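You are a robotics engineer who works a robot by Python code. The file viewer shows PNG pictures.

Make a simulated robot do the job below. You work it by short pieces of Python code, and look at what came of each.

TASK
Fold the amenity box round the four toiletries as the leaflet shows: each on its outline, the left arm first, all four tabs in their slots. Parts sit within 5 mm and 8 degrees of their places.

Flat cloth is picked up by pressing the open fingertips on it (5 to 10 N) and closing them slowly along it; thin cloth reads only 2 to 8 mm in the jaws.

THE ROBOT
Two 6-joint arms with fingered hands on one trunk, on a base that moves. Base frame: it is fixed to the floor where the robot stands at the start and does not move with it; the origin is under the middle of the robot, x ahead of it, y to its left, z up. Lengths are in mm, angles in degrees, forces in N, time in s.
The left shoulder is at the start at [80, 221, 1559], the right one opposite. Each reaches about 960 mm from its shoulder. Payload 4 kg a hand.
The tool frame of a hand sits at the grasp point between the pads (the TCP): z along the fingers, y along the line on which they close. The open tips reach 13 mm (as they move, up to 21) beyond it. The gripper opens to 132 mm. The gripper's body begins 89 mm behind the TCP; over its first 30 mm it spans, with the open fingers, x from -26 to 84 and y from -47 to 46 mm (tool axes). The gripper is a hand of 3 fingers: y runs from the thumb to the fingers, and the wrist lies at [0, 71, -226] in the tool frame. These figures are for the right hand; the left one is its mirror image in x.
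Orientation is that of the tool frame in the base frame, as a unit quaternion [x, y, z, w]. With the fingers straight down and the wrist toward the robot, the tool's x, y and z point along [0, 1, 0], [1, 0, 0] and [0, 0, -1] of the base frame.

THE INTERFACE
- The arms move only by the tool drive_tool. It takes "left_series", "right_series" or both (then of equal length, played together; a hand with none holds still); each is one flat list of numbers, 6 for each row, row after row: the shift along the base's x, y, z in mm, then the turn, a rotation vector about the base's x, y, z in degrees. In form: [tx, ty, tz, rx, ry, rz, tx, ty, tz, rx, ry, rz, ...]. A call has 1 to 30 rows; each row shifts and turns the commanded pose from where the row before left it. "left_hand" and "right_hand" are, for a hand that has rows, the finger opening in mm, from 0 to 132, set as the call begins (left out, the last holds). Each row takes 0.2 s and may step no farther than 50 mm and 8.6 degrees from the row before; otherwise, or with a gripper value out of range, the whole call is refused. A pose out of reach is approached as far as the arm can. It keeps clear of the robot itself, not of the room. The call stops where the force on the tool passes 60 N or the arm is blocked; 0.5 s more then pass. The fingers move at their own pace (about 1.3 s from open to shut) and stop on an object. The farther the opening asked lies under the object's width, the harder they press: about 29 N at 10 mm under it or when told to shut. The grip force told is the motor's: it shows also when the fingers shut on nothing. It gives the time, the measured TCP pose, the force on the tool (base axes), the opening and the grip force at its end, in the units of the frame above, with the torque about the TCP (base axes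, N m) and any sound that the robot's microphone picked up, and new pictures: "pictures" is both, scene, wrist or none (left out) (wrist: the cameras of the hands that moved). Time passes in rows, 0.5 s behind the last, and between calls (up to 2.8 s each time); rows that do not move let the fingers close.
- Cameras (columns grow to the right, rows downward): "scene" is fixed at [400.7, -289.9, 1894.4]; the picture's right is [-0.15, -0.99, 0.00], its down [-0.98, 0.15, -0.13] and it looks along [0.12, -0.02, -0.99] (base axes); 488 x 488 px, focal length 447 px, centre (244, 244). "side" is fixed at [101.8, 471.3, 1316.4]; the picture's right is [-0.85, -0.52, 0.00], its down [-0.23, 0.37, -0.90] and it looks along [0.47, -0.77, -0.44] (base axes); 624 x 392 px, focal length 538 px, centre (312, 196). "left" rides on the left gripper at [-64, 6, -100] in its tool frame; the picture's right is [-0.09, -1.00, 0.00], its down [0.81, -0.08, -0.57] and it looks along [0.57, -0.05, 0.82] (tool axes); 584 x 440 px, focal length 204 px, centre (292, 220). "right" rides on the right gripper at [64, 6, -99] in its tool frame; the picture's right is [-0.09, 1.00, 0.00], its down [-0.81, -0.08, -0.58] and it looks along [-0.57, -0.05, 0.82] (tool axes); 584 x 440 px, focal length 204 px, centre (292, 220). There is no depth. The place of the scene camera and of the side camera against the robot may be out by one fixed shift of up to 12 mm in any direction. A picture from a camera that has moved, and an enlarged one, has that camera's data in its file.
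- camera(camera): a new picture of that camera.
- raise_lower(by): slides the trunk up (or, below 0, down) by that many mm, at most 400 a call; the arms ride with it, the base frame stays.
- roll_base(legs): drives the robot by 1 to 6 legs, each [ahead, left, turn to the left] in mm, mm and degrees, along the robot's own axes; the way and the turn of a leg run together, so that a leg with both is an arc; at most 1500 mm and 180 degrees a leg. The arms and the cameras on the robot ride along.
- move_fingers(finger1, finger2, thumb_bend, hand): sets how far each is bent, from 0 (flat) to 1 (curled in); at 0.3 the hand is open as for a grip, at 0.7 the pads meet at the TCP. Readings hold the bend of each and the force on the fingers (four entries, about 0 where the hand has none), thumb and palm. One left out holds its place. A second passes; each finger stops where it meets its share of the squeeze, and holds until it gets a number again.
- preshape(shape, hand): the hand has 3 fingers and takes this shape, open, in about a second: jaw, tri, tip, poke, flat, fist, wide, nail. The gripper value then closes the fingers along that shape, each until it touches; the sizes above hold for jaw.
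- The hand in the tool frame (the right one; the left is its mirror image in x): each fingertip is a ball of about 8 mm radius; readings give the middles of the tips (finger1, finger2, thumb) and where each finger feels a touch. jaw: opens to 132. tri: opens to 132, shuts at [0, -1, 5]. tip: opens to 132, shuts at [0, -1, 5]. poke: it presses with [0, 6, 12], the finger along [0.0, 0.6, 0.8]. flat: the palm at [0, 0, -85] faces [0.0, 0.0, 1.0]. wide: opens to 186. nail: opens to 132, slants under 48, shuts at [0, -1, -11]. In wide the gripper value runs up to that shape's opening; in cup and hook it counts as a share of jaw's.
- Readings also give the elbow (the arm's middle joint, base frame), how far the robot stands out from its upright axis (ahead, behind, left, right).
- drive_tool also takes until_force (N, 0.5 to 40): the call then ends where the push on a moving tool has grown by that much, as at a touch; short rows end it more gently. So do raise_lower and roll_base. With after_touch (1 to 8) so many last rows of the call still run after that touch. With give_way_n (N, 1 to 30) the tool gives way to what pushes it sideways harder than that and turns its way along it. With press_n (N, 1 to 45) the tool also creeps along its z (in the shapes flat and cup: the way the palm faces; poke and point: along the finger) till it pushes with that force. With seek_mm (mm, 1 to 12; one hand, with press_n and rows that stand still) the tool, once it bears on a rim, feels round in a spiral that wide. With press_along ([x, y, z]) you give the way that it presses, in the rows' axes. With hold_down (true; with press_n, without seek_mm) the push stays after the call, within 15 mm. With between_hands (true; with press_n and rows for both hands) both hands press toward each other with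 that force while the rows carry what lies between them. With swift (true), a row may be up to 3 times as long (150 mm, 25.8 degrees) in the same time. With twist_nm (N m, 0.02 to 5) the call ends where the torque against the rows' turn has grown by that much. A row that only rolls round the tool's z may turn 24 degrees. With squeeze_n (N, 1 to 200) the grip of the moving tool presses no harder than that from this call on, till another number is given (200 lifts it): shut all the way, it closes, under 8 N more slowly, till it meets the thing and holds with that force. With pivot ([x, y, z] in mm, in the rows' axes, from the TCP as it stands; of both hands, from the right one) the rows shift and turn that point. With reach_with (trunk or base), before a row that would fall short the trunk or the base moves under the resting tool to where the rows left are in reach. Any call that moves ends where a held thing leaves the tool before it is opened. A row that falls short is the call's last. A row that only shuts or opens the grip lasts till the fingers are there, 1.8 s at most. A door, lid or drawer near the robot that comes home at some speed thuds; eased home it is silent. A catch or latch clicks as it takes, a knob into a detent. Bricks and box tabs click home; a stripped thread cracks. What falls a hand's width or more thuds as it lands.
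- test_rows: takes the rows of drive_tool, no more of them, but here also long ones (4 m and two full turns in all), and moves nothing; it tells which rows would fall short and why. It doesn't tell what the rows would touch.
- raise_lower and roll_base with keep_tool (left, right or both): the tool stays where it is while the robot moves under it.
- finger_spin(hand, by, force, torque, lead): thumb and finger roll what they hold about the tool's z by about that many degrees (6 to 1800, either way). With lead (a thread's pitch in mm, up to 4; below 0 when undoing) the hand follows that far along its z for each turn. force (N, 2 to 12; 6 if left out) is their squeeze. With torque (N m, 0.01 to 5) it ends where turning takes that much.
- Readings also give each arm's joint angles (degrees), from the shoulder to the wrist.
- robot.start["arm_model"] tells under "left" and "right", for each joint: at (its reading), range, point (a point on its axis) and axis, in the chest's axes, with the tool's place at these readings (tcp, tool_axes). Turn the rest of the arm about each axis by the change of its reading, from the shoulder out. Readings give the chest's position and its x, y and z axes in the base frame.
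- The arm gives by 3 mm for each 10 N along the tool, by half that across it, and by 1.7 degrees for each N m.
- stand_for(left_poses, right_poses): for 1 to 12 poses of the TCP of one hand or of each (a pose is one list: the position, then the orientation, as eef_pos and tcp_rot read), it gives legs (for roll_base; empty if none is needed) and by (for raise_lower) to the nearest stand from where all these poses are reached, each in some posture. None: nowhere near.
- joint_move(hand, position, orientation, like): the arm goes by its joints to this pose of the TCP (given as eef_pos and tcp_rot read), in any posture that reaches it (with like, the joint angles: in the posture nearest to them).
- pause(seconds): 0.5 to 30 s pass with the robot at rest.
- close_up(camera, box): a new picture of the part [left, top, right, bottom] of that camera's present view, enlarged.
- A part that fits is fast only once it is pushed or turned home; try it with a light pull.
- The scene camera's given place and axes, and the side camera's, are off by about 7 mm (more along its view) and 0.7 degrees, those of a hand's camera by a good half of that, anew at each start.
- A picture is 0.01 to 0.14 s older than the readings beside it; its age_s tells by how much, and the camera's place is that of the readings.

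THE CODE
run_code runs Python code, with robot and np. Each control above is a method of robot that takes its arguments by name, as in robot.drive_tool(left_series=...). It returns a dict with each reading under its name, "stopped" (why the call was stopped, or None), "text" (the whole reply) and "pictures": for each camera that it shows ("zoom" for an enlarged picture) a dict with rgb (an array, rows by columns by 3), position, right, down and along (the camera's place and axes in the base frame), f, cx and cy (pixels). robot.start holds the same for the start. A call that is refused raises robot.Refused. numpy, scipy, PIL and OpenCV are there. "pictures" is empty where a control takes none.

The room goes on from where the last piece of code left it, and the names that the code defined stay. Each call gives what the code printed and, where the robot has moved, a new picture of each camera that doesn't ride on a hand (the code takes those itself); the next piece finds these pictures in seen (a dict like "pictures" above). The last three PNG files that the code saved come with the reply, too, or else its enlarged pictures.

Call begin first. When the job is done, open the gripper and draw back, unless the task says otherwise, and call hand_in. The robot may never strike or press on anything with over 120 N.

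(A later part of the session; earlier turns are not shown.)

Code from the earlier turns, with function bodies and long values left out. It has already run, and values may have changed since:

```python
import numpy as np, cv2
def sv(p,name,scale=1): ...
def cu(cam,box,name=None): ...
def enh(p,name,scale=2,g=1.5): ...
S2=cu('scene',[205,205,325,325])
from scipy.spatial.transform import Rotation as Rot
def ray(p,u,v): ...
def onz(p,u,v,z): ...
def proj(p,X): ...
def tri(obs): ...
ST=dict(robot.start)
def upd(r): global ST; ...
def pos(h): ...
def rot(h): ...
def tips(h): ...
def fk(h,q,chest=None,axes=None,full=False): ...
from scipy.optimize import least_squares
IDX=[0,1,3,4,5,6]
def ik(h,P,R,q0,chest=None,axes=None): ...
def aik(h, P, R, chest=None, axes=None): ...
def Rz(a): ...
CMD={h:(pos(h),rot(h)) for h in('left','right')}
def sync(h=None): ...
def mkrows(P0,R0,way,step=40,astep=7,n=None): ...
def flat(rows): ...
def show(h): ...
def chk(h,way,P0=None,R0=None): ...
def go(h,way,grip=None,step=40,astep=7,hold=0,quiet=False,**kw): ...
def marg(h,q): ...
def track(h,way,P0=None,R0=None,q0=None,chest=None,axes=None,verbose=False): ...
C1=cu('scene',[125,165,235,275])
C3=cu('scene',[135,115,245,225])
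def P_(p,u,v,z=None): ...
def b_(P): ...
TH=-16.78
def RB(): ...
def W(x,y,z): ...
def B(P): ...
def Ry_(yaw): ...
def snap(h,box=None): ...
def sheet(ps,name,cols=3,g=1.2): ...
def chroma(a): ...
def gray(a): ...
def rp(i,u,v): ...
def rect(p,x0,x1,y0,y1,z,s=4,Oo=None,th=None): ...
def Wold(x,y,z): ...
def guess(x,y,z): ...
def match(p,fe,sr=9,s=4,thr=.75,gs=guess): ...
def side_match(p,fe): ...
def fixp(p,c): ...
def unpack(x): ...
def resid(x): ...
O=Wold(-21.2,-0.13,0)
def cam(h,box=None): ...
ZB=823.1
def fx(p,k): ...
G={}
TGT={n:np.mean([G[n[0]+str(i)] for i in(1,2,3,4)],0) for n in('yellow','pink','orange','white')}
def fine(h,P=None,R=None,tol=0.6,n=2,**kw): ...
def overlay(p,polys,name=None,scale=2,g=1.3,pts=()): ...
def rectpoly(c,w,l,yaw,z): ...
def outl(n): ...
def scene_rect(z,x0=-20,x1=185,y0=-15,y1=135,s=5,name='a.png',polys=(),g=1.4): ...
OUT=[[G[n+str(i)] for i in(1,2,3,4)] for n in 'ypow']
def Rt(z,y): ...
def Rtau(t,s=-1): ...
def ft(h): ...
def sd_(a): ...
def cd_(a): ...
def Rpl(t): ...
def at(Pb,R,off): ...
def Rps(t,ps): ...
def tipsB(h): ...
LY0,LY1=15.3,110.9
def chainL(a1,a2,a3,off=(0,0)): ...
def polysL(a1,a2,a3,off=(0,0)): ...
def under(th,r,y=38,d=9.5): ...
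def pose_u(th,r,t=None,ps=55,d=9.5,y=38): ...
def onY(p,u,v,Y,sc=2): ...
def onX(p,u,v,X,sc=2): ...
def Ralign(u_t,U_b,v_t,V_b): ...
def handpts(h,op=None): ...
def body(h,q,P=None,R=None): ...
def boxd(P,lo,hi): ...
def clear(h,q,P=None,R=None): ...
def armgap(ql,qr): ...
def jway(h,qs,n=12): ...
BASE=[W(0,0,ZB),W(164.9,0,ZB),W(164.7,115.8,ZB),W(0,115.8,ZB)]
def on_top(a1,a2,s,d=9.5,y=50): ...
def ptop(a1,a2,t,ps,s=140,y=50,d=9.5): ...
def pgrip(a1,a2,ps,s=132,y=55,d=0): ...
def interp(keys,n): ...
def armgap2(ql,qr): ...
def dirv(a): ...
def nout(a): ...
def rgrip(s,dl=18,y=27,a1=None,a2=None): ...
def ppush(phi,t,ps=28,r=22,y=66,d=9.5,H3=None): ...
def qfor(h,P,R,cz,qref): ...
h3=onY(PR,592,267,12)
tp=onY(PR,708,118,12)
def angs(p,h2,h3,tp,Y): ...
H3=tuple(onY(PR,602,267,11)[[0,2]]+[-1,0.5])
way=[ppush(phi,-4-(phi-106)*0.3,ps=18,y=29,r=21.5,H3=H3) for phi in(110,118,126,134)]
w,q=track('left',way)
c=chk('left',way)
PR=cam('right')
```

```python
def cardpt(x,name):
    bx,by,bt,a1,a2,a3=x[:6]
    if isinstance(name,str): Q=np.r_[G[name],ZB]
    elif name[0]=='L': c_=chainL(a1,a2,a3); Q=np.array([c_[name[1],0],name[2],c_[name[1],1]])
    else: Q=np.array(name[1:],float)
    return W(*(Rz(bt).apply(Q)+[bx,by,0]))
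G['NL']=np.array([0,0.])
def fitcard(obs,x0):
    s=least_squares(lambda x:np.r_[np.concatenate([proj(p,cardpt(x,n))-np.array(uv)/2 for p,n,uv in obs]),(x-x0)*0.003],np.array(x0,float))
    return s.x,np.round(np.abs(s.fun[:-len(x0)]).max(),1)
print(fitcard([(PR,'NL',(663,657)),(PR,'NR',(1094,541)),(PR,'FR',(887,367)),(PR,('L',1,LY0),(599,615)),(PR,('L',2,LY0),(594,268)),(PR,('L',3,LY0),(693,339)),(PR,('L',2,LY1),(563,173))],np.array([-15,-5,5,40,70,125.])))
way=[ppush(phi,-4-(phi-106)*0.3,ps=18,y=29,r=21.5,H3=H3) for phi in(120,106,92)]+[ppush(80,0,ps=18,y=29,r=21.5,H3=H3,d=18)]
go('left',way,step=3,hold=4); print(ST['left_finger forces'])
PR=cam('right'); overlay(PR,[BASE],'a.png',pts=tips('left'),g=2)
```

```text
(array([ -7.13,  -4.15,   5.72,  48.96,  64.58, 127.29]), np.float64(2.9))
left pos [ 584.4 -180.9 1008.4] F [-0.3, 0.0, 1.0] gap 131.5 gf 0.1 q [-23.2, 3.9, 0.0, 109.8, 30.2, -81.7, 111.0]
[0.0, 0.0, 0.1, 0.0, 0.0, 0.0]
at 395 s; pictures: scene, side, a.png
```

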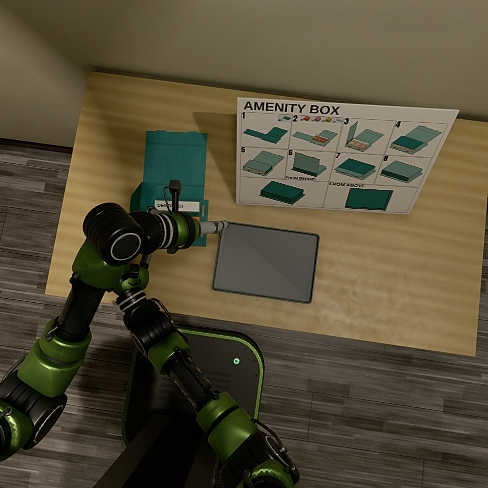

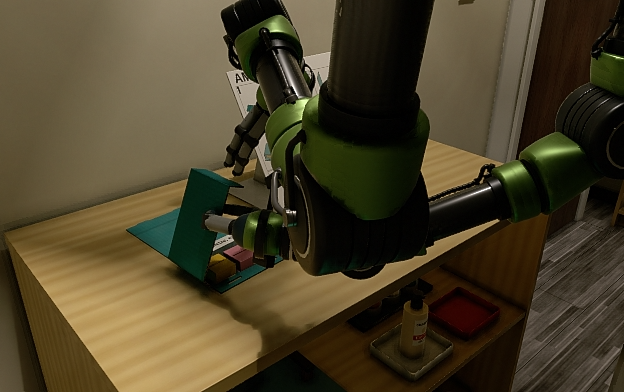

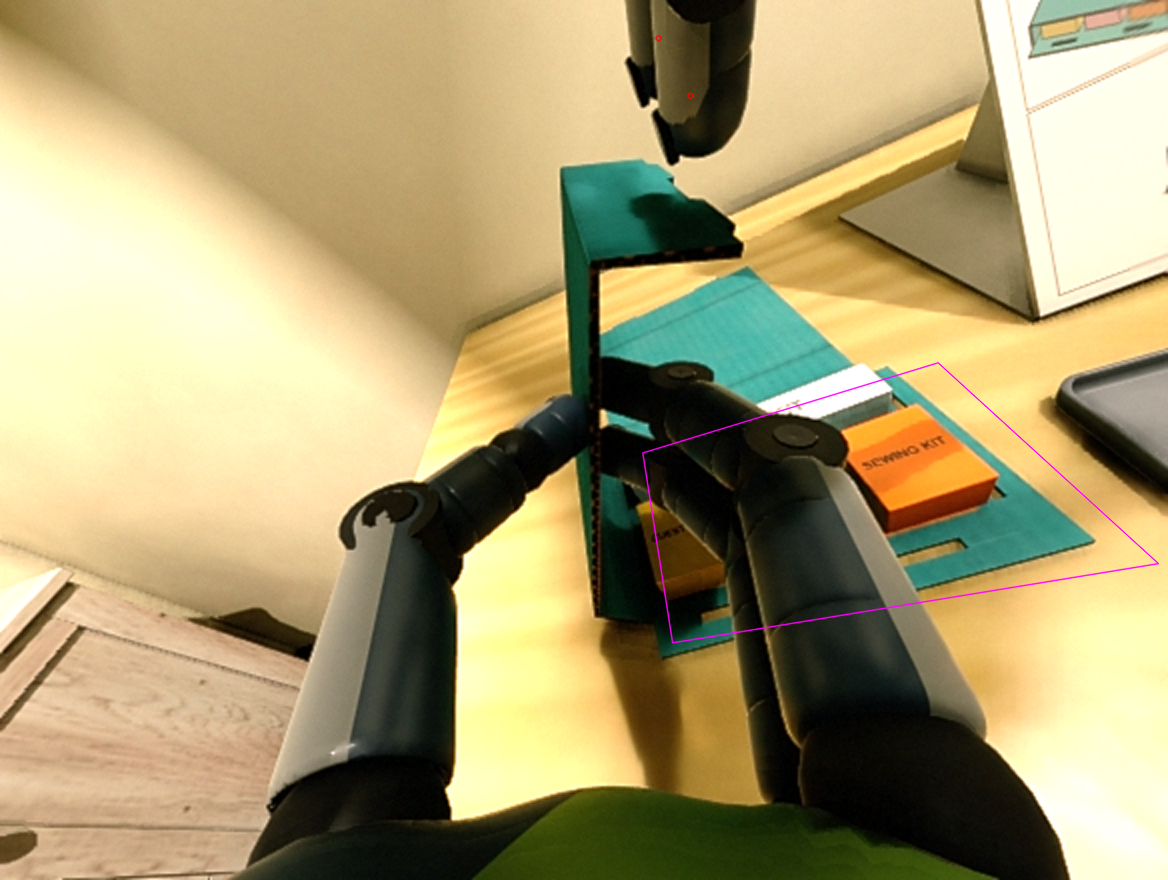

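```python
print(fitcard([(PR,'NL',(663,657)),(PR,'NR',(1094,543)),(PR,'FR',(887,367)),(PR,('L',1,LY0),(598,615)),(PR,('L',2,LY0),(595,266)),(PR,('L',3,LY0),(742,251)),(PR,('L',2,LY1),(563,171))],np.array([-15,-5,5,40,70,85.])))
```

```text
(array([-7.02, -4.77,  5.57, 49.33, 64.48, 87.55]), np.float64(2.9))
at 395 s; pictures: none, as the robot has not moved
```

```python
O0=O.copy(); TH0=TH
def B0(P): return Rz(TH0-90).inv().apply(np.array(P,float)-O0)
def W0(x,y,z): return O0+Rz(TH0-90).apply([x,y,z])
def setframe(bx,by,bt):
    global O,TH,BASE,BP
    O=W0(bx,by,0); TH=TH0+bt; BP=np.array([bx,by,bt]); BASE=[W(0,0,ZB),W(164.9,0,ZB),W(164.7,115.8,ZB),W(0,115.8,ZB)]
def body(h,q,P=None,R=None):
    p,T,js,ax=fk(h,q,full=True)
    if P is not None: p,T=P,R.as_matrix()
    out=[(B0(p+T@a),r) for a,r in handpts(h)]
    el,wr=js[3],js[5]
    out+=[(B0(wr),62),(B0(el),75)]+[(B0(el+(wr-el)*k),50) for k in(.25,.5,.75)]
    return out
TC1,TC3=fx(C1,'scene'),fx(C3,'scene')
BF={'NL':(0,0,TC1,7),'NR':(164.9,0,TC1,8),'FR':(164.6,115.8,TC1,7),'sN1':(24,9,TC1,6),'sN1b':(49,9,TC1,6),'sN2':(104,9,TC1,6),'sN2b':(129,9,TC1,6),'FendL':(0,284.7,TC3,9),'FendR':(152.6,284.8,TC3,9)}
def measure_base(guess,use=None,sr=8,apply=True,p=None):
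    Og=W0(guess[0],guess[1],0); tg=TH0+guess[2]
    if p is None:
        uv=proj(fx(robot.start['pictures']['scene'],'scene'),Og+Rz(tg-90).apply([82,140,ZB])); p=cam('scene',[int(uv[0]-72),int(uv[1]-72),int(uv[0]+72),int(uv[1]+72)])
    A=[];Bq=[];info={}
    for n,(x,y,T,hw) in BF.items():
        if use and n not in use: continue
        t=chroma(rect(T,x-hw,x+hw,y-hw,y+hw,ZB,5,O0,TH0)); ra=chroma(rect(p,x-hw-sr,x+hw+sr,y-hw-sr,y+hw+sr,ZB,5,Og,tg))
        m=cv2.matchTemplate(ra,t,cv2.TM_CCOEFF_NORMED); _,mx,_,l=cv2.minMaxLoc(m); d=np.array([l[0]/5-sr,-(l[1]/5-sr)]); info[n]=(d.round(1).tolist(),round(mx,2))
        if mx>.9 and np.abs(d).max()<sr: A.append([x,y,0]); Bq.append(B0(Og+Rz(tg-90).apply([x+d[0],y+d[1],0]))[:2])
    if len(A)<2: print('too few',info); return None
    s=least_squares(lambda x:(Rz(x[2]).apply(A)[:,:2]+x[:2]-np.array(Bq)).ravel(),np.array(guess,float),loss='soft_l1',f_scale=.3)
    print('base',s.x,'n',len(A),'res',np.abs(s.fun).max().round(2),info)
    if apply: setframe(*s.x)
    return s.x
P=B(pos('left')); way=[(W(P[0],P[1],P[2]+50),None),(W(-90,60,1080),Rps(10,22))]
print(track('left',way),chk('left',way)); go('left',way,step=20)
go('right',[],grip=50,hold=7)
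P=B(pos('right')); go('right',[(W(P[0],P[1]-50,P[2]),None),(W(P[0]+110,P[1]-65,P[2]+30),None)],step=15)
measure_base((-7,-4.8,5.6))
OUTS=[[G['slot%s %s'%(s_,k)] for k in 'abcd'] for s_ in('R1','R2','N1','N2')]
_=scene_rect(843,polys=OUT)
```

```text
((10.5, 5, 11), array([  15.07,    5.18,    0.  ,  117.43,   56.14, -104.52,   92.9 ])) every row is in reach
left pos [ 672.    25.3 1078.9] F [0.6, 0.1, -0.5] gap 131.5 gf 0.1 q [15.7, 5.5, 0.0, 117.0, 56.7, -104.9, 92.5]
right pos [604.1 -60.4 940.3] F [-0.1, 0.2, 0.5] gap 49.6 gf 0.1 q [-53.0, -3.4, 0.0, 72.0, 25.8, 28.6, 86.8]
right pos [ 509.7 -147.5  969.8] F [-1.0, 0.2, 0.4] gap 49.6 gf 0.0 q [-48.6, -23.9, 0.0, 94.7, 18.2, 25.0, 93.6]
base [-8.43 -3.45  5.39] n 9 res 0.17 {'NL': ([-1.2, 1.6], 1.0), 'NR': ([-1.4, 0.8], 1.0), 'FR': ([-0.8, 0.8], 1.0), 'sN1': ([-1.2, 1.4], 0.99), 'sN1b': ([-1.2, 1.2], 0.99), 'sN2': ([-1.4, 1.0], 0.99), 'sN2b': ([-1.2, 1.0], 0.99), 'FendL': ([-0.2, 1.6], 0.99), 'FendR': ([-0.4, 1.0], 0.99)}
at 404 s; pictures: scene, side, a.png
```

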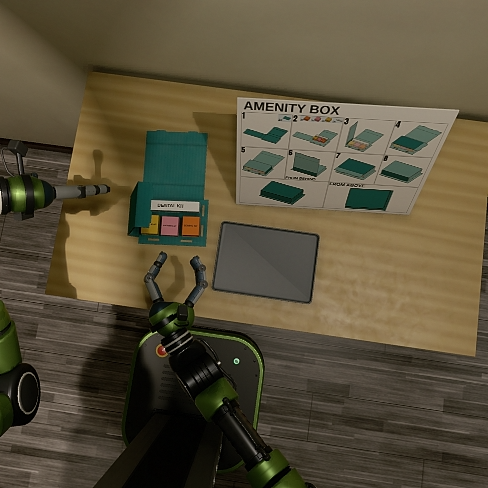

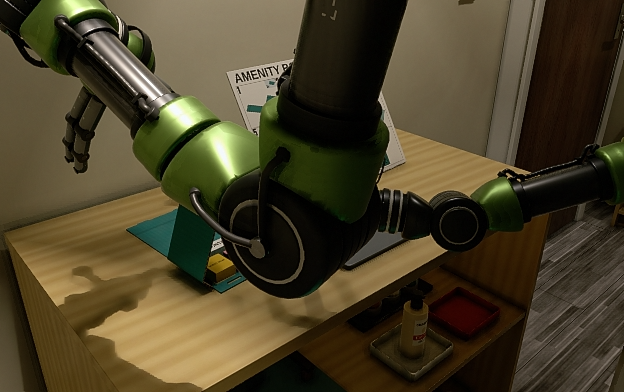

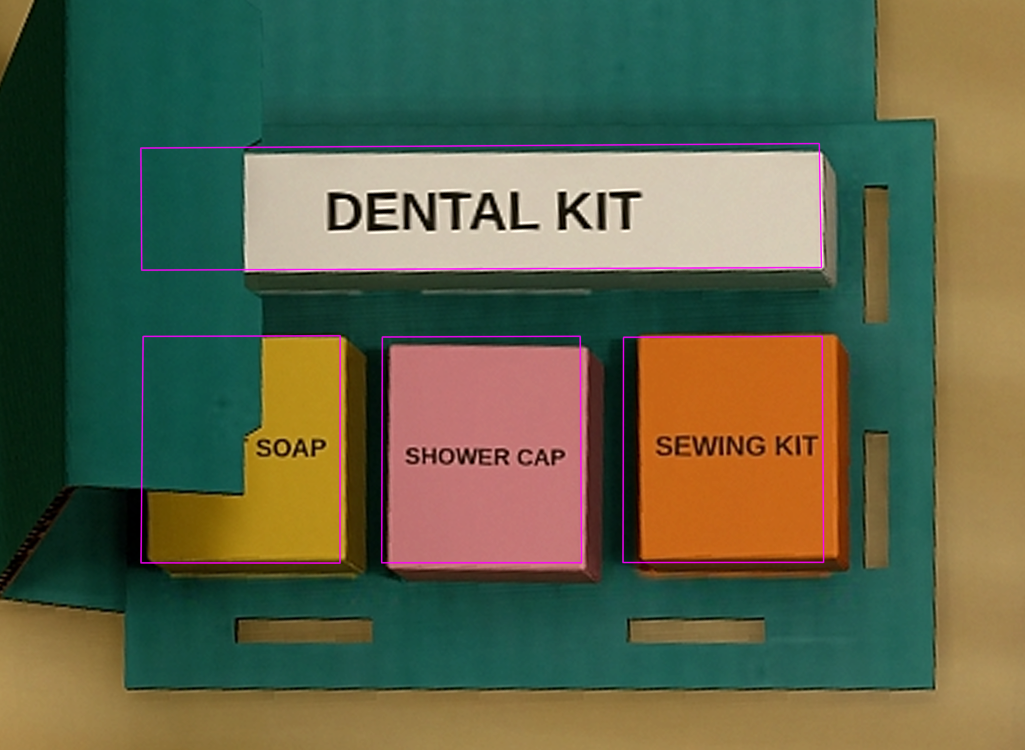

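```python
TS2=fx(S2,'scene')
ITP={'yellow':(286.08,12.69,183.6),'pink':(382.78,42.89,-51.9),'orange':(356.34,-44.32,109.5),'white':(209.82,-5.86,-90)}
def item_offsets(p=None,names=('yellow','pink','orange','white')):
    if p is None: _,p=scene_rect(843,name=None)
    out={}
    for n in names:
        x,y,a=ITP[n]; hw,hh=(17.5,9) if n!='white' else (38,8)
        if n=='yellow': x0,x1=(2,hw)
        else: x0,x1=-hw,hw
        t=gray(rect(TS2,x0,x1,-hh,hh,844,8,W0(x,y,0),TH0+a)); best=None
        for da in np.arange(-4,4.1,.5):
            ra=gray(rect(p,x0-6,x1+6,-hh-6,hh+6,843,8,W(*TGT[n],0),TH+da)); m=cv2.matchTemplate(ra,t,cv2.TM_CCOEFF_NORMED); _,mx,_,l=cv2.minMaxLoc(m)
            if best is None or mx>best[0]: best=(round(mx,2),round(l[0]/8-6,1),round(6-l[1]/8,1),da)
        out[n]=best
    return out
_,p=scene_rect(ZB,polys=OUTS+[[(0,0),(164.9,0),(164.6,115.8),(0,115.8)]])
print(item_offsets(p))
```

```text
{'yellow': (0.91, 0.9, 0.2, np.float64(0.0)), 'pink': (0.96, 1.4, -1.8, np.float64(-0.5)), 'orange': (0.96, 2.9, 0.5, np.float64(0.5)), 'white': (0.96, 0.6, -0.8, np.float64(0.0))}
at 404 s; pictures: a.png
```

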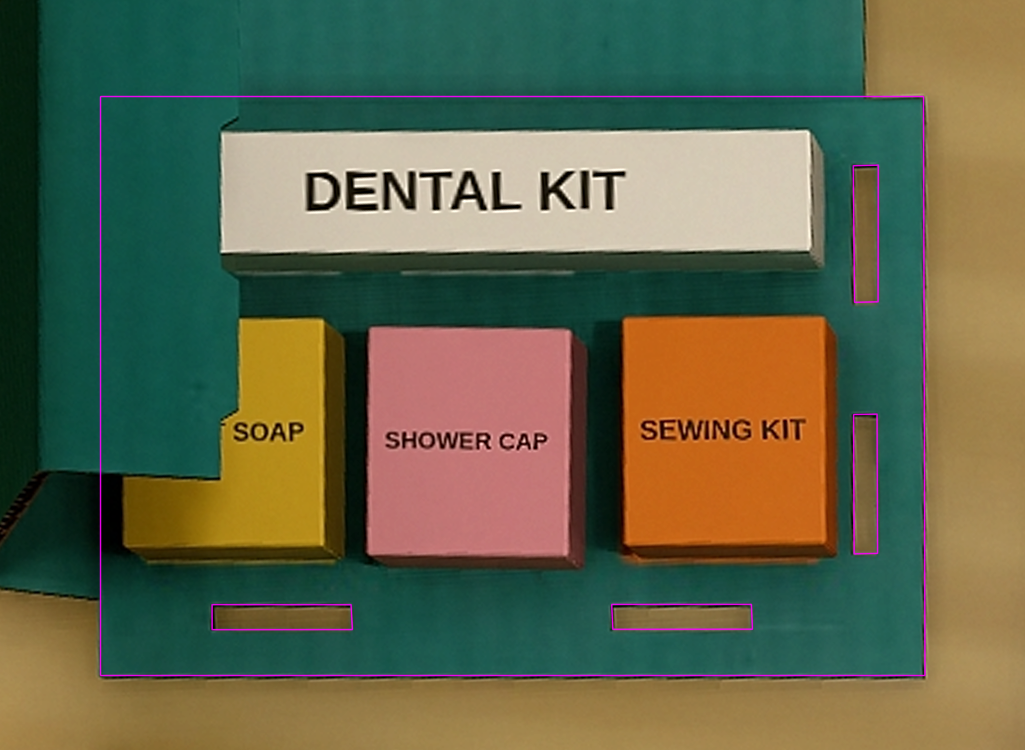

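```python
go('right',[],grip=60,hold=4); Tt=np.array(ST['right_fingertips'])
def mkRH2(): return Ralign(Tt[1]-Tt[2],[1,0,0],[0,0,1],[0,sd_(45),-cd_(45)])
def Rb(axis,ang): return Rot.from_rotvec(RB().apply(axis)*ang,degrees=True)
RH2=mkRH2(); RN=Rb([0,1,0],25)*RH2
for R,Pb in((RN,(190,-10,940)),(RN,(160,45,834)),(RH2,(157,6,832))):
    print([(np.round(q[IDX]).astype(int).tolist(),int(m)) for q,m in aik('right',at(Pb,R,Tt[1]),R)])
qt=min(aik('right',at((190,-10,940),RN,Tt[1]),RN),key=lambda x:abs(x[0][6]-90))[0]
way,mn=jway('right',[qt],n=5); c=chk('right',way); print(mn,[B(p).round() for p,_ in way][::2],c)
```

```text
right pos [ 509.8 -147.5  969.8] F [-0.4, -0.8, 0.8] gap 59.6 gf 0.1 q [-48.7, -23.9, 0.0, 94.7, 18.4, 25.1, 93.4]
[([-11, -18, 109, -111, 56, -125], 38), ([-11, -18, 109, 69, -56, 55], 38)]
[([-15, -5, 79, -98, 48, -144], 28), ([-15, -5, 79, 82, -48, 36], 60)]
[([-30, -9, 87, -141, 36, -113], 22), ([-30, -9, 87, 39, -36, 67], 56)]
{'table': 65, 'leaf': 134, 'arm': 160} [array([134., -41., 960.]), array([151., -27., 942.]), array([164., -18., 928.]), array([171., -13., 917.]), array([174., -10., 913.]), array([173.,  -8., 915.]), array([169.,  -7., 924.]), array([164.,  -7., 940.]), array([160.,  -7., 964.])] every row is in reach
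at 405 s; pictures: scene, side
```

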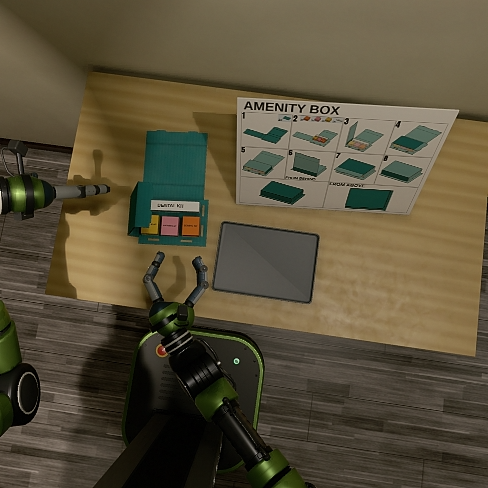

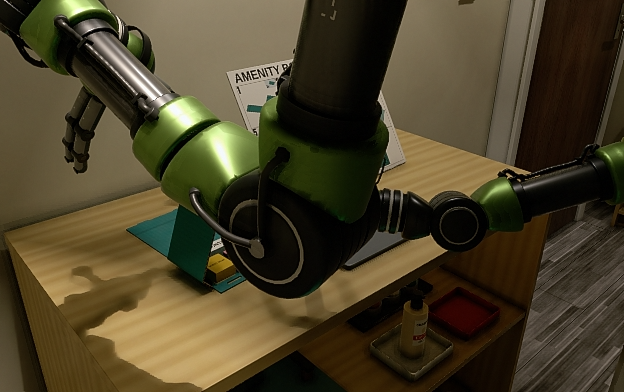

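```python
go('right',way,hold=2); sync('right')
way=[(at((166,45.7,870),RN,Tt[1]),RN),(at((163,45.7,845),RN,Tt[1]),RN)]
c=chk('right',way); print(track('right',way),c)
if 'every' in c:
    go('right',way,step=15,hold=2); fine('right',tol=.8)
    go('right',[(at((162,45.7,836),RN,Tt[1]),RN)],step=3,hold=3); print(tipsB('right'))
    PR=cam('right'); overlay(PR,[BASE,rectpoly(TGT['orange'],39.5,44.5,0,843)],'a.png',pts=tips('right'),g=1.5)
    print(item_offsets(PR,('pink','orange','white')))
```

```text
right pos [ 545.1 -191.   963.9] F [-0.9, 0.4, 1.2] gap 59.4 gf 0.1 q [-10.9, -18.6, 0.0, 108.9, 69.2, -56.2, 55.4]
((43.3, 3, 0), array([-14.61,  -6.17,   0.  ,  81.65,  80.15, -48.77,  38.71])) every row is in reach
right pos [ 603.1 -172.1  867.1] F [0.6, 0.3, 0.6] gap 59.4 gf 0.0 q [-15.5, -6.6, 0.0, 82.0, 80.2, -47.7, 38.6]
right pos [ 604.3 -172.   857.9] F [0.3, 0.5, 0.2] gap 59.4 gf 0.1 q [-15.5, -5.9, 0.0, 79.8, 81.4, -47.5, 36.8]
[[167.    62.77 851.25]
 [162.85  45.94 834.78]
 [ 92.53  45.98 867.28]]
{'pink': (0.13, 1.8, -3.1, np.float64(4.0)), 'orange': (0.53, 3.1, 0.0, np.float64(1.0)), 'white': (0.86, 1.1, -1.5, np.float64(0.0))}
at 414 s; pictures: scene, side, a.png
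```

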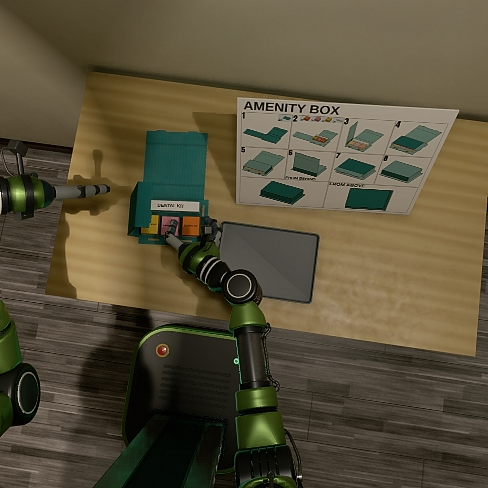

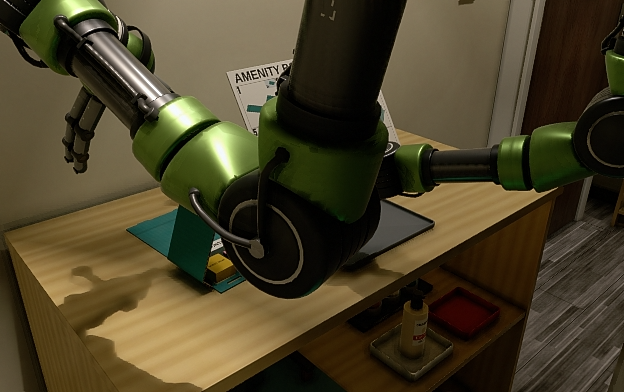

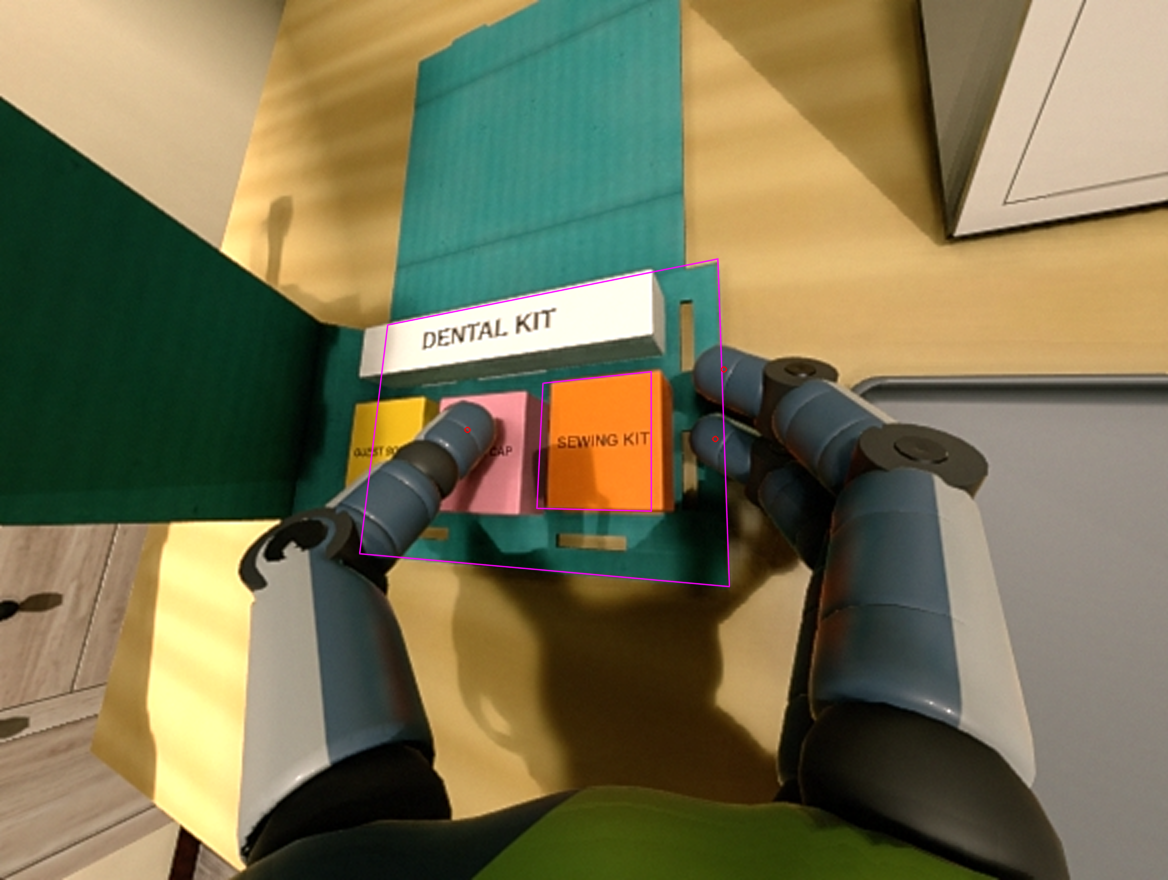

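```python
def rel(h,d,hold=2,**kw):
    return go(h,[(CMD[h][0]+RB().apply(d),None)],hold=hold,quiet=True,**kw)
rel('right',[-5.5,0,0],step=2)
for i in range(7):
    o=item_offsets(names=('orange',))['orange']; print(tipsB('right')[1],o)
    if o[1]<0.4: break
    rel('right',[-min(1.3,max(o[1],.6)),0,0])
rel('right',[6,0,4],step=3)
way=[(at((165,30,870),RN,Tt[1]),RN),(at((76+78+1.4,2,850),RH2,Tt[1]),RH2)]
print(track('right',way),chk('right',way))
```

```text
[157.56  45.39 836.08] (0.84, 2.8, 0.5, np.float64(0.5))
[156.    48.03 835.68] (0.85, 2.8, 0.5, np.float64(0.5))
[155.4   46.48 836.68] (0.85, 2.1, 0.5, np.float64(0.5))
[154.03  45.7  835.58] (0.81, 0.9, 0.5, np.float64(0.5))
[151.71  46.56 834.88] (0.78, -0.2, 0.1, np.float64(0.0))
((54.8, 3, 5), array([-30.82, -10.65,   0.  ,  91.77,  36.07, -37.94,  70.54])) every row is in reach
at 420 s; pictures: scene, side, 471_zoom.png, 473_zoom.png, 475_zoom.png
```

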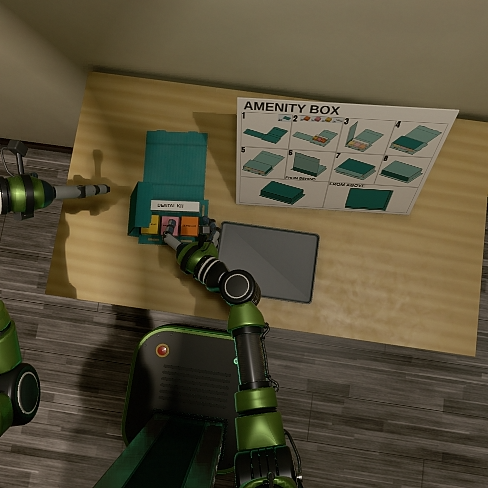

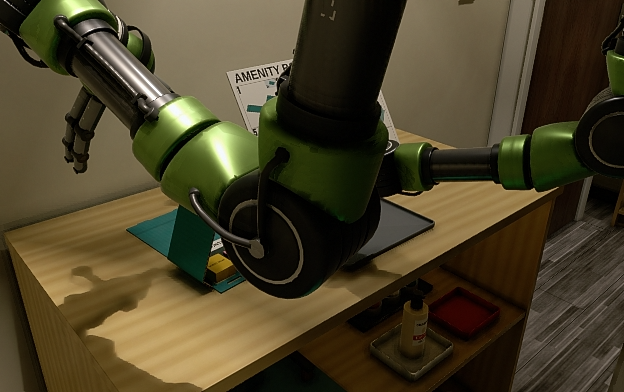

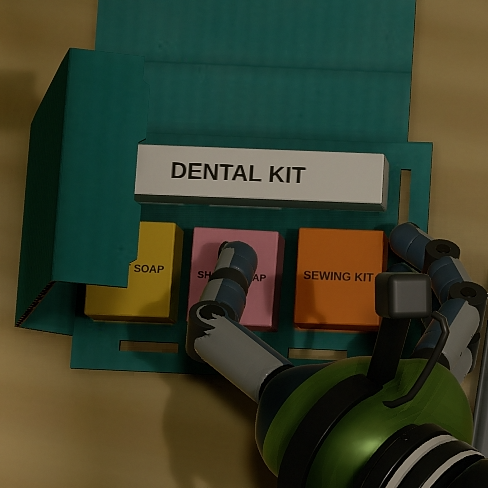

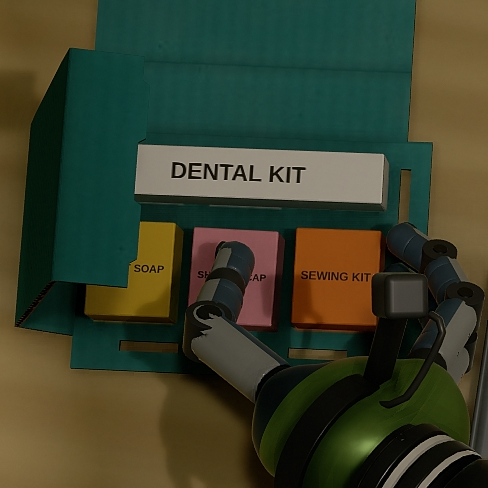

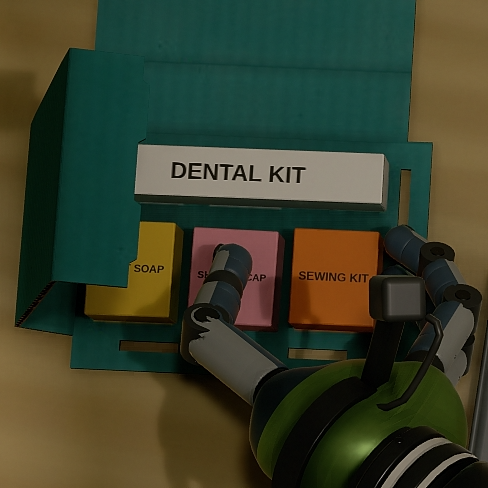

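```python
go('right',way,step=15,hold=1)
upd(robot.move_fingers(finger1=0.3,hand='right')); fine('right',tol=1)
go('right',[(at((155.5,3,837),RH2,Tt[1]),RH2)],step=3,hold=2); print(tipsB('right'))
rel('right',[0,9.5-tipsB('right')[2][1],0],step=2)
for i in range(7):
    o=item_offsets(names=('pink',))['pink']; print(tipsB('right')[2],o)
    if o[2]>-0.5: break
    rel('right',[0,1.1,0])
rel('right',[0,-6,0],step=3)
print(item_offsets(), tipsB('right'))
overlay(cam('right'),[BASE],'a.png')
```

```text
right pos [ 564.4 -150.8  858.2] F [-0.7, 0.4, -0.2] gap 59.7 gf 0.1 q [-32.0, -10.6, 0.0, 91.6, 34.5, -36.7, 72.0]
right pos [ 565.1 -149.2  843.4] F [1.0, 0.6, 0.5] gap 98.4 gf 0.0 q [-31.9, -10.0, 0.0, 88.8, 36.7, -35.4, 70.1]
[[187.03  22.82 856.45]
 [154.95   2.82 836.03]
 [ 77.49   3.18 835.97]]
[ 78.58   8.4  836.07] (0.95, 1.4, -1.8, np.float64(-0.5))
[ 77.23   8.54 836.47] (0.95, 1.4, -1.8, np.float64(-0.5))
[ 77.29   9.77 835.77] (0.95, 1.4, -1.8, np.float64(-0.5))
[ 78.25  10.58 834.97] (0.97, 1.4, -1.5, np.float64(-0.5))
[ 78.09  10.85 835.77] (0.96, 1.2, -0.6, np.float64(-0.5))
[ 76.77  12.83 834.37] (0.96, 1.2, 0.0, np.float64(-1.0))
{'yellow': (0.92, 0.9, 0.2, np.float64(0.0)), 'pink': (0.97, 1.2, 0.2, np.float64(-1.0)), 'orange': (0.97, -0.4, 0.1, np.float64(0.0)), 'white': (0.97, 0.6, -0.6, np.float64(0.5))} [[186.91  27.49 855.15]
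 [154.83   7.49 834.73]
 [ 77.37   7.85 834.67]]
at 432 s; pictures: scene, side, a.png
```

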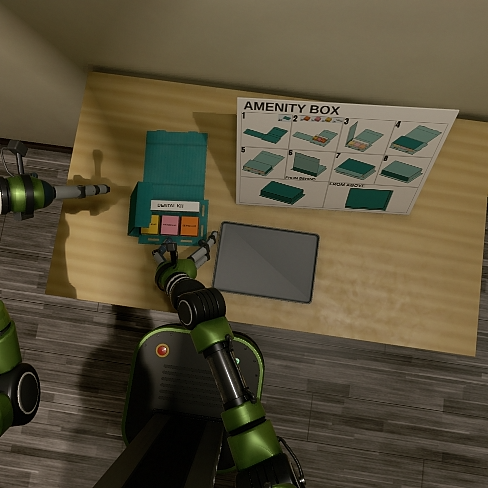

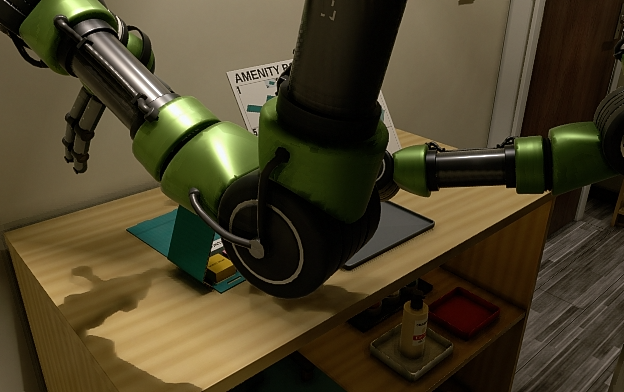

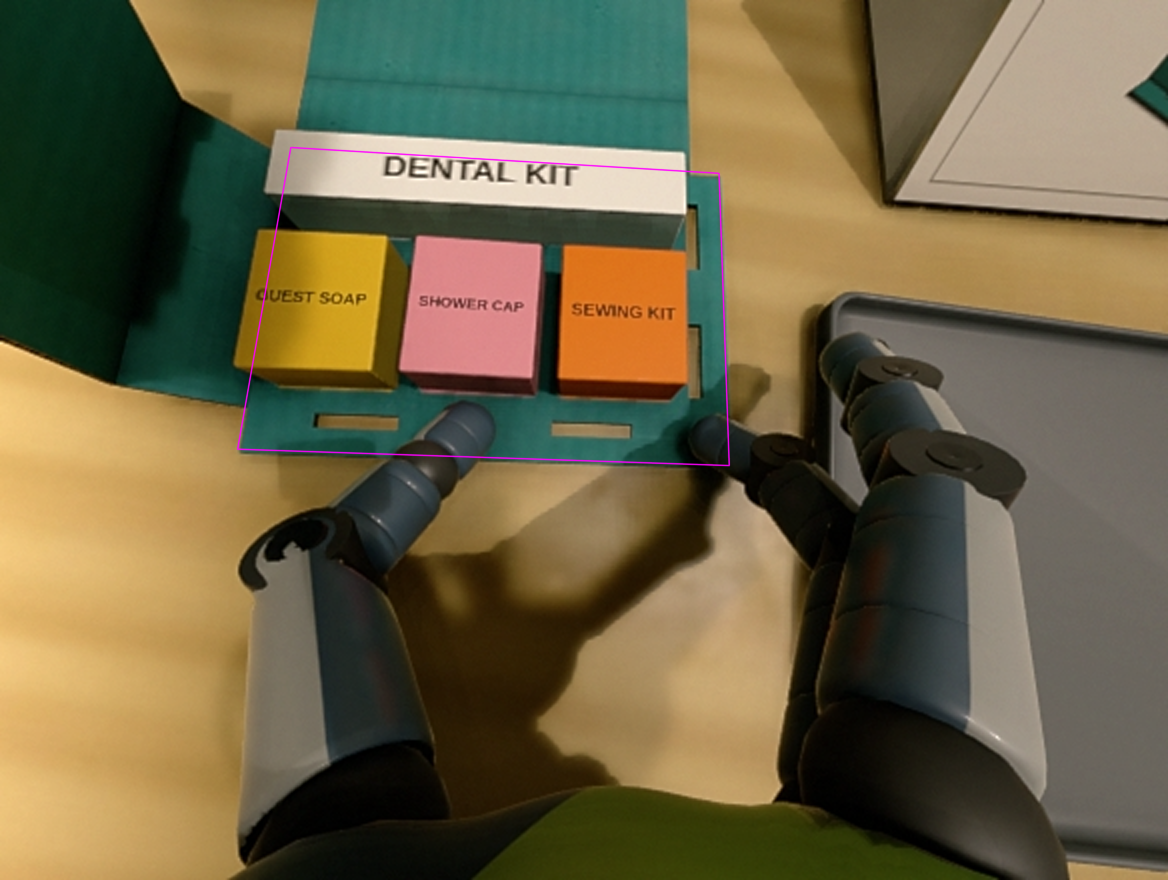

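```python
T=tipsB('right')[1:].mean(0)
go('right',[(CMD['right'][0]+RB().apply([2.5,4.8-T[1],0]),Rb([0,1,0],0.9)*CMD['right'][1])],hold=1)
r=go('right',[],hold=7,press_n=8,press_along=[0,0,-1],hold_down=True); print(tipsB('right'),ST['right_finger forces'])
PR=cam('right'); x,e=fitcard([(PR,'NL',(239,451)),(PR,'NR',(729,464)),(PR,'FR',(720,173)),(PR,('L',1,LY0),(115,385)),(PR,('L',1,LY1),(180,98))],np.array([0,0,0,44,62,87.])); print(x,e)
FN=np.array(ST['left_fingertips'][1])
plan=[(44,62,35,30,140,25),(44,62,35,30,140,10),(52,70,30,26,139,9.5),(61,77,26,22,138,9.5),(70,82,22,18,137,9.5),(80,86,18,15,136,9.5),(90,90,15,15,135,9.5)]
q=None;P0,R0=CMD['left']
for a1,a2,t,ps,s_,d in plan:
    P,R=ptop(a1,a2,t,ps,s_,63,d); w,q=track('left',[(P,R)],P0,R0,q); P0,R0=P,R
    print(a1,a2,w,np.round(q),clear('left',q),armgap2(q,ST['right_joint angles']))
overlay(cam('left'),[BASE]+polysL(44,62,87),'a.png')
```

```text
right pos [ 565.5 -151.1  842.8] F [-0.5, 0.0, 0.7] gap 98.4 gf 0.1 q [-31.0, -10.0, 0.0, 88.6, 38.9, -35.5, 67.9]
right pos [ 564.9 -151.1  840.1] F [-1.9, 0.4, 7.7] gap 98.2 gf 4.3 q [-30.9, -9.7, 0.0, 87.7, 39.9, -34.9, 66.7]
[[189.15  23.12 851.69]
 [156.69   3.14 831.87]
 [ 79.25   3.3  833.5 ]] [0.2, 3.6, 0.0, 0.0, 4.5, 0.0]
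[ 2.87 -4.62  0.11 50.69 62.   87.  ] 4.3
44 62 (16.0, 5, 0) [  5.  -6.   0. 109.  74. -70.  83.] {'table': 156, 'leaf': 185} (117, 2, 10)
44 62 (38.4, 3, 0) [  3.  -6.   0. 109.  73. -68.  83.] {'table': 151, 'leaf': 174} (107, 1, 10)
52 70 (39.6, 3, 0) [ -5.  -3.   0. 106.  65. -65.  90.] {'table': 140, 'leaf': 139} (78, 1, 10)
61 77 (43.7, 3, 0) [-12.   1.   0. 100.  59. -63.  94.] {'table': 119, 'leaf': 112} (56, 3, 10)
70 82 (50.0, 3, 0) [-16.   5.   0.  93.  55. -62.  97.] {'table': 95, 'leaf': 92} (43, 3, 10)
80 86 (53.7, 5, 0) [-19.   8.   0.  85.  52. -60.  98.] {'table': 65, 'leaf': 73} (36, 6, 10)
90 90 (56.9, 5, 0) [-22.  10.   0.  78.  50. -56.  97.] {'table': 33, 'leaf': 54} (28, 6, 10)
at 434 s; pictures: scene, side, a.png
```

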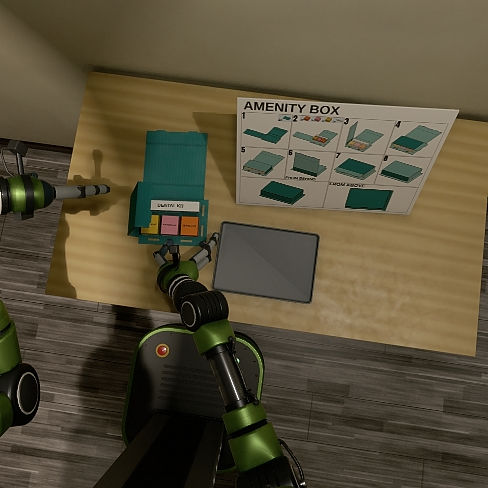

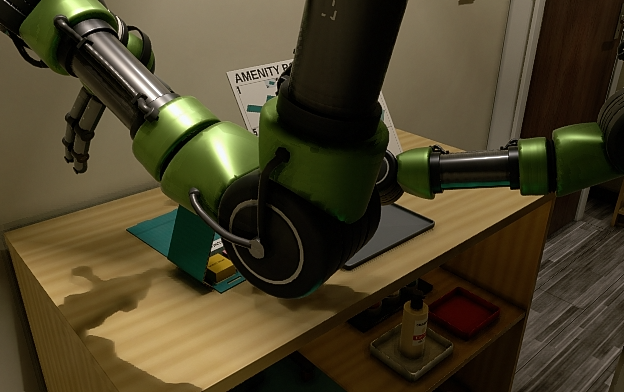

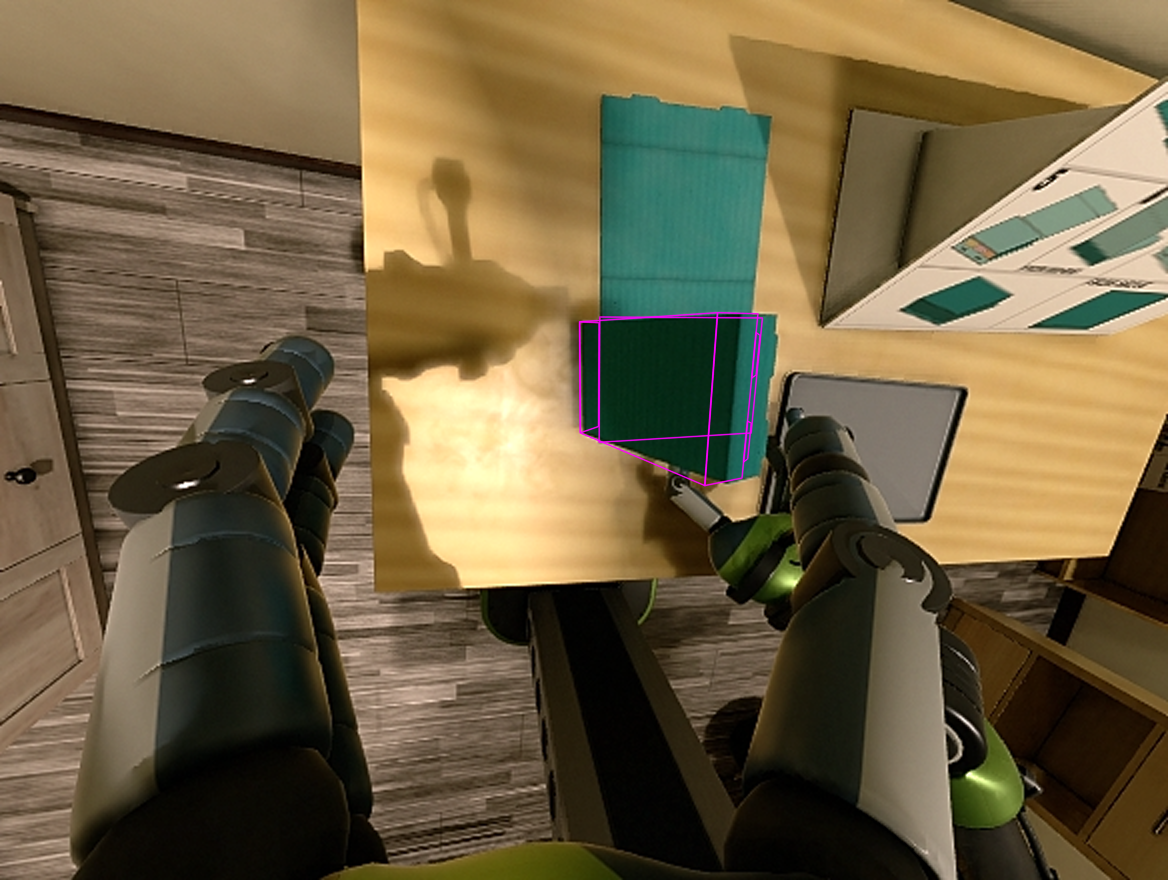

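```python
plan=[(46,65,35,30,140,30),(46,65,35,30,140,10),(53,71,30,26,139,9.5),(61,77,26,22,138,9.5),(70,82,22,18,137,9.5)]
way=[ptop(a1,a2,t,ps,s_,63,d) for a1,a2,t,ps,s_,d in plan]
P,R=way[0]; pre=[(P+RB().apply([-30,0,60]),R),way[0]]
c=chk('left',pre+way[1:]); print(c)
if 'every' in c:
    go('left',pre,step=20,hold=1); fine('left',tol=1)
    go('left',way[1:],step=5,astep=2,hold=2); print(tipsB('left'),ST['left_finger forces'],ST['right_finger forces'])
    PR=cam('right'); overlay(PR,[BASE]+polysL(70,82,87),'a.png',g=1.8)
    overlay(cam('left'),[BASE]+polysL(70,82,87),'b.png')
```

```text
every row is in reach
left pos [ 644.1 -102.2 1035.6] F [-0.5, 0.2, 0.0] gap 131.5 gf 0.1 q [4.6, -6.5, 0.0, 109.5, 74.5, -69.9, 83.3]
left pos [ 621.8 -216.4  959.6] F [0.5, 0.2, -0.5] gap 131.5 gf 0.1 q [-15.6, 4.1, 0.0, 94.3, 55.1, -62.5, 97.3]
[[102.3   85.4  930.69]
 [105.22  62.88 923.58]
 [241.89  74.75 984.33]] [0.1, 0.1, 0.1, 0.0, 0.0, 0.1] [0.1, 3.3, 0.1, 0.1, 3.9, 0.1]
at 444 s; pictures: scene, side, a.png, b.png
```

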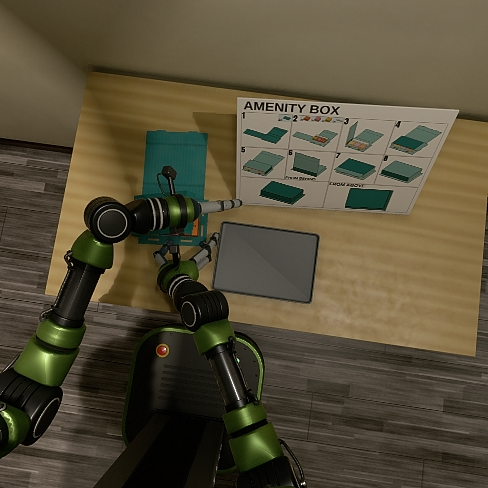

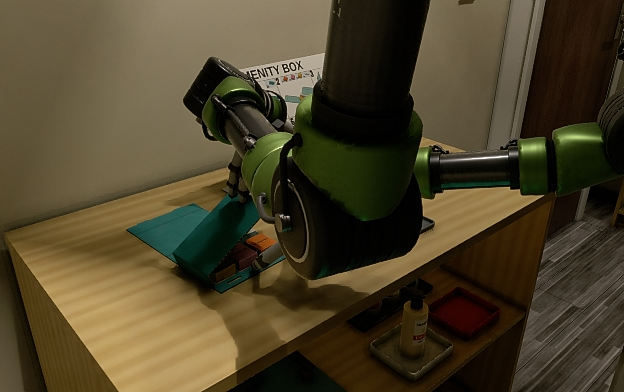

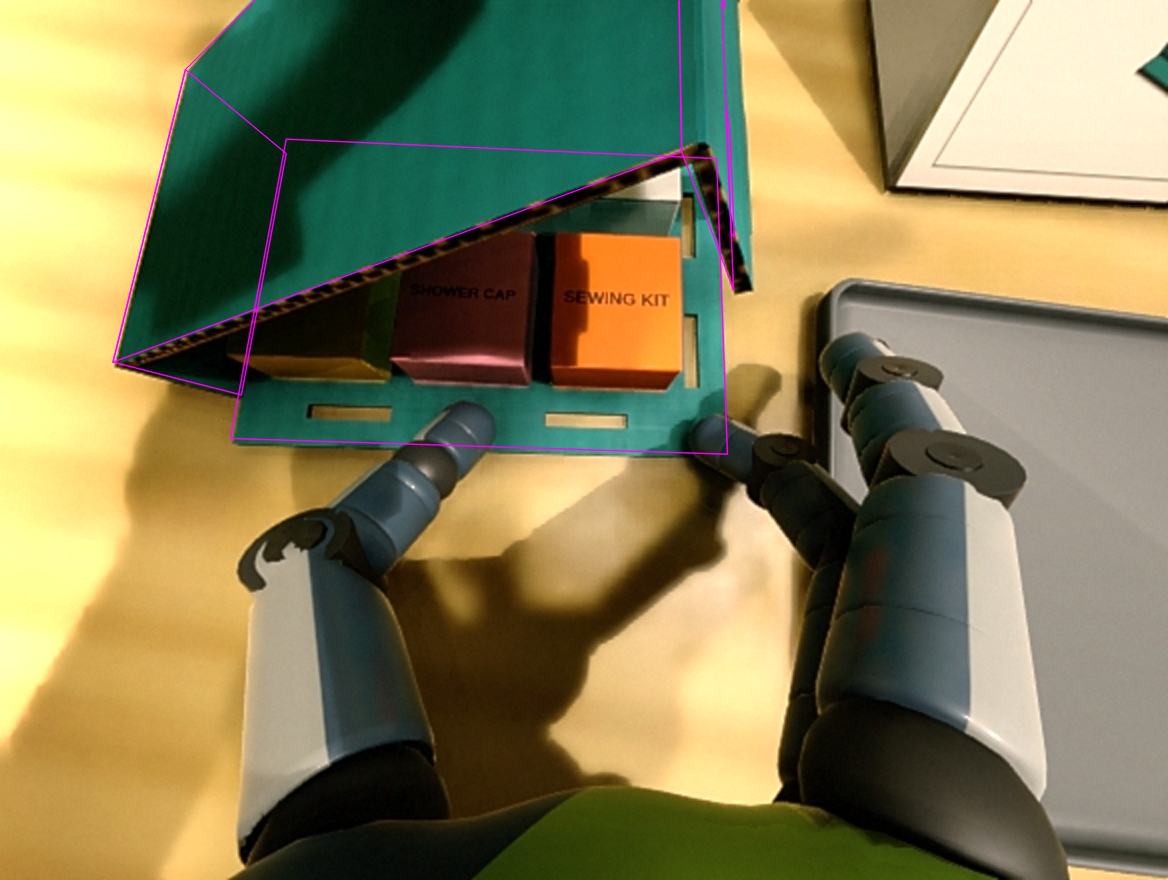

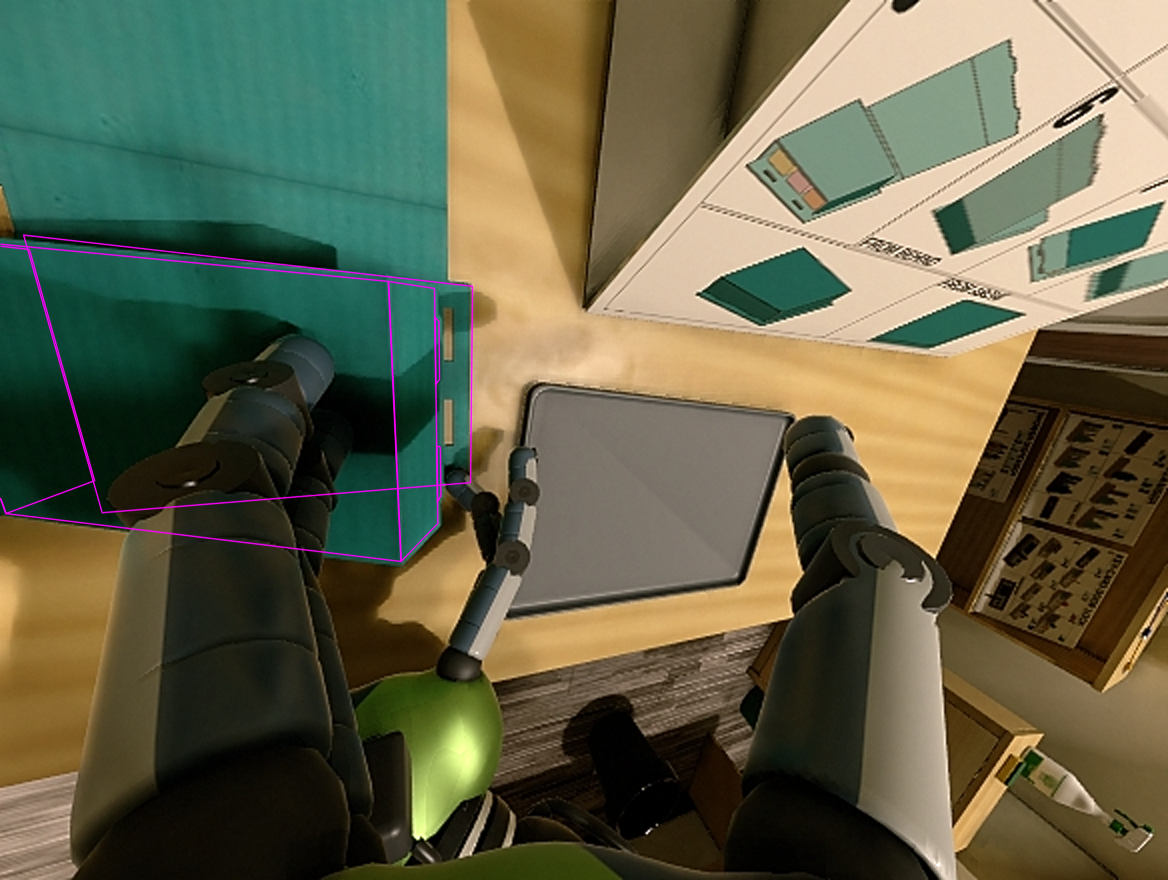

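```python
way=[ptop(a1,a2,t,ps,s_,63) for a1,a2,t,ps,s_ in [(77,85,19,16,136.5),(83,88,17,15,136),(86,90,16,15,135.5)]]
go('left',way,step=4,astep=2,hold=2); print(tipsB('left'),ST['left_finger forces'],ST['right_finger forces'])
SL=[[W(*u,ZB) for u in s_] for s_ in OUTS]
PR=cam('right'); overlay(PR,[BASE]+polysL(86,90,87),'a.png',g=1.8)
PZ=cam('right',[300,70,420,230]); overlay(PZ,[],'b.png',g=2)
PL=cam('left',[150,90,330,290]); overlay(PL,[],'c.png',g=2)
```

```text
left pos [ 615.8 -245.5  901.9] F [-0.8, 0.3, 0.2] gap 131.4 gf 0.1 q [-21.1, 8.9, 0.0, 81.8, 49.9, -57.6, 97.7]
[[129.4   85.32 880.19]
 [131.16  62.43 873.89]
 [273.94  74.29 918.44]] [0.1, 0.3, 0.0, 0.1, 0.0, 0.0] [0.1, 3.5, 0.0, 0.0, 4.0, 0.0]
at 449 s; pictures: scene, side, a.png, b.png, c.png
```

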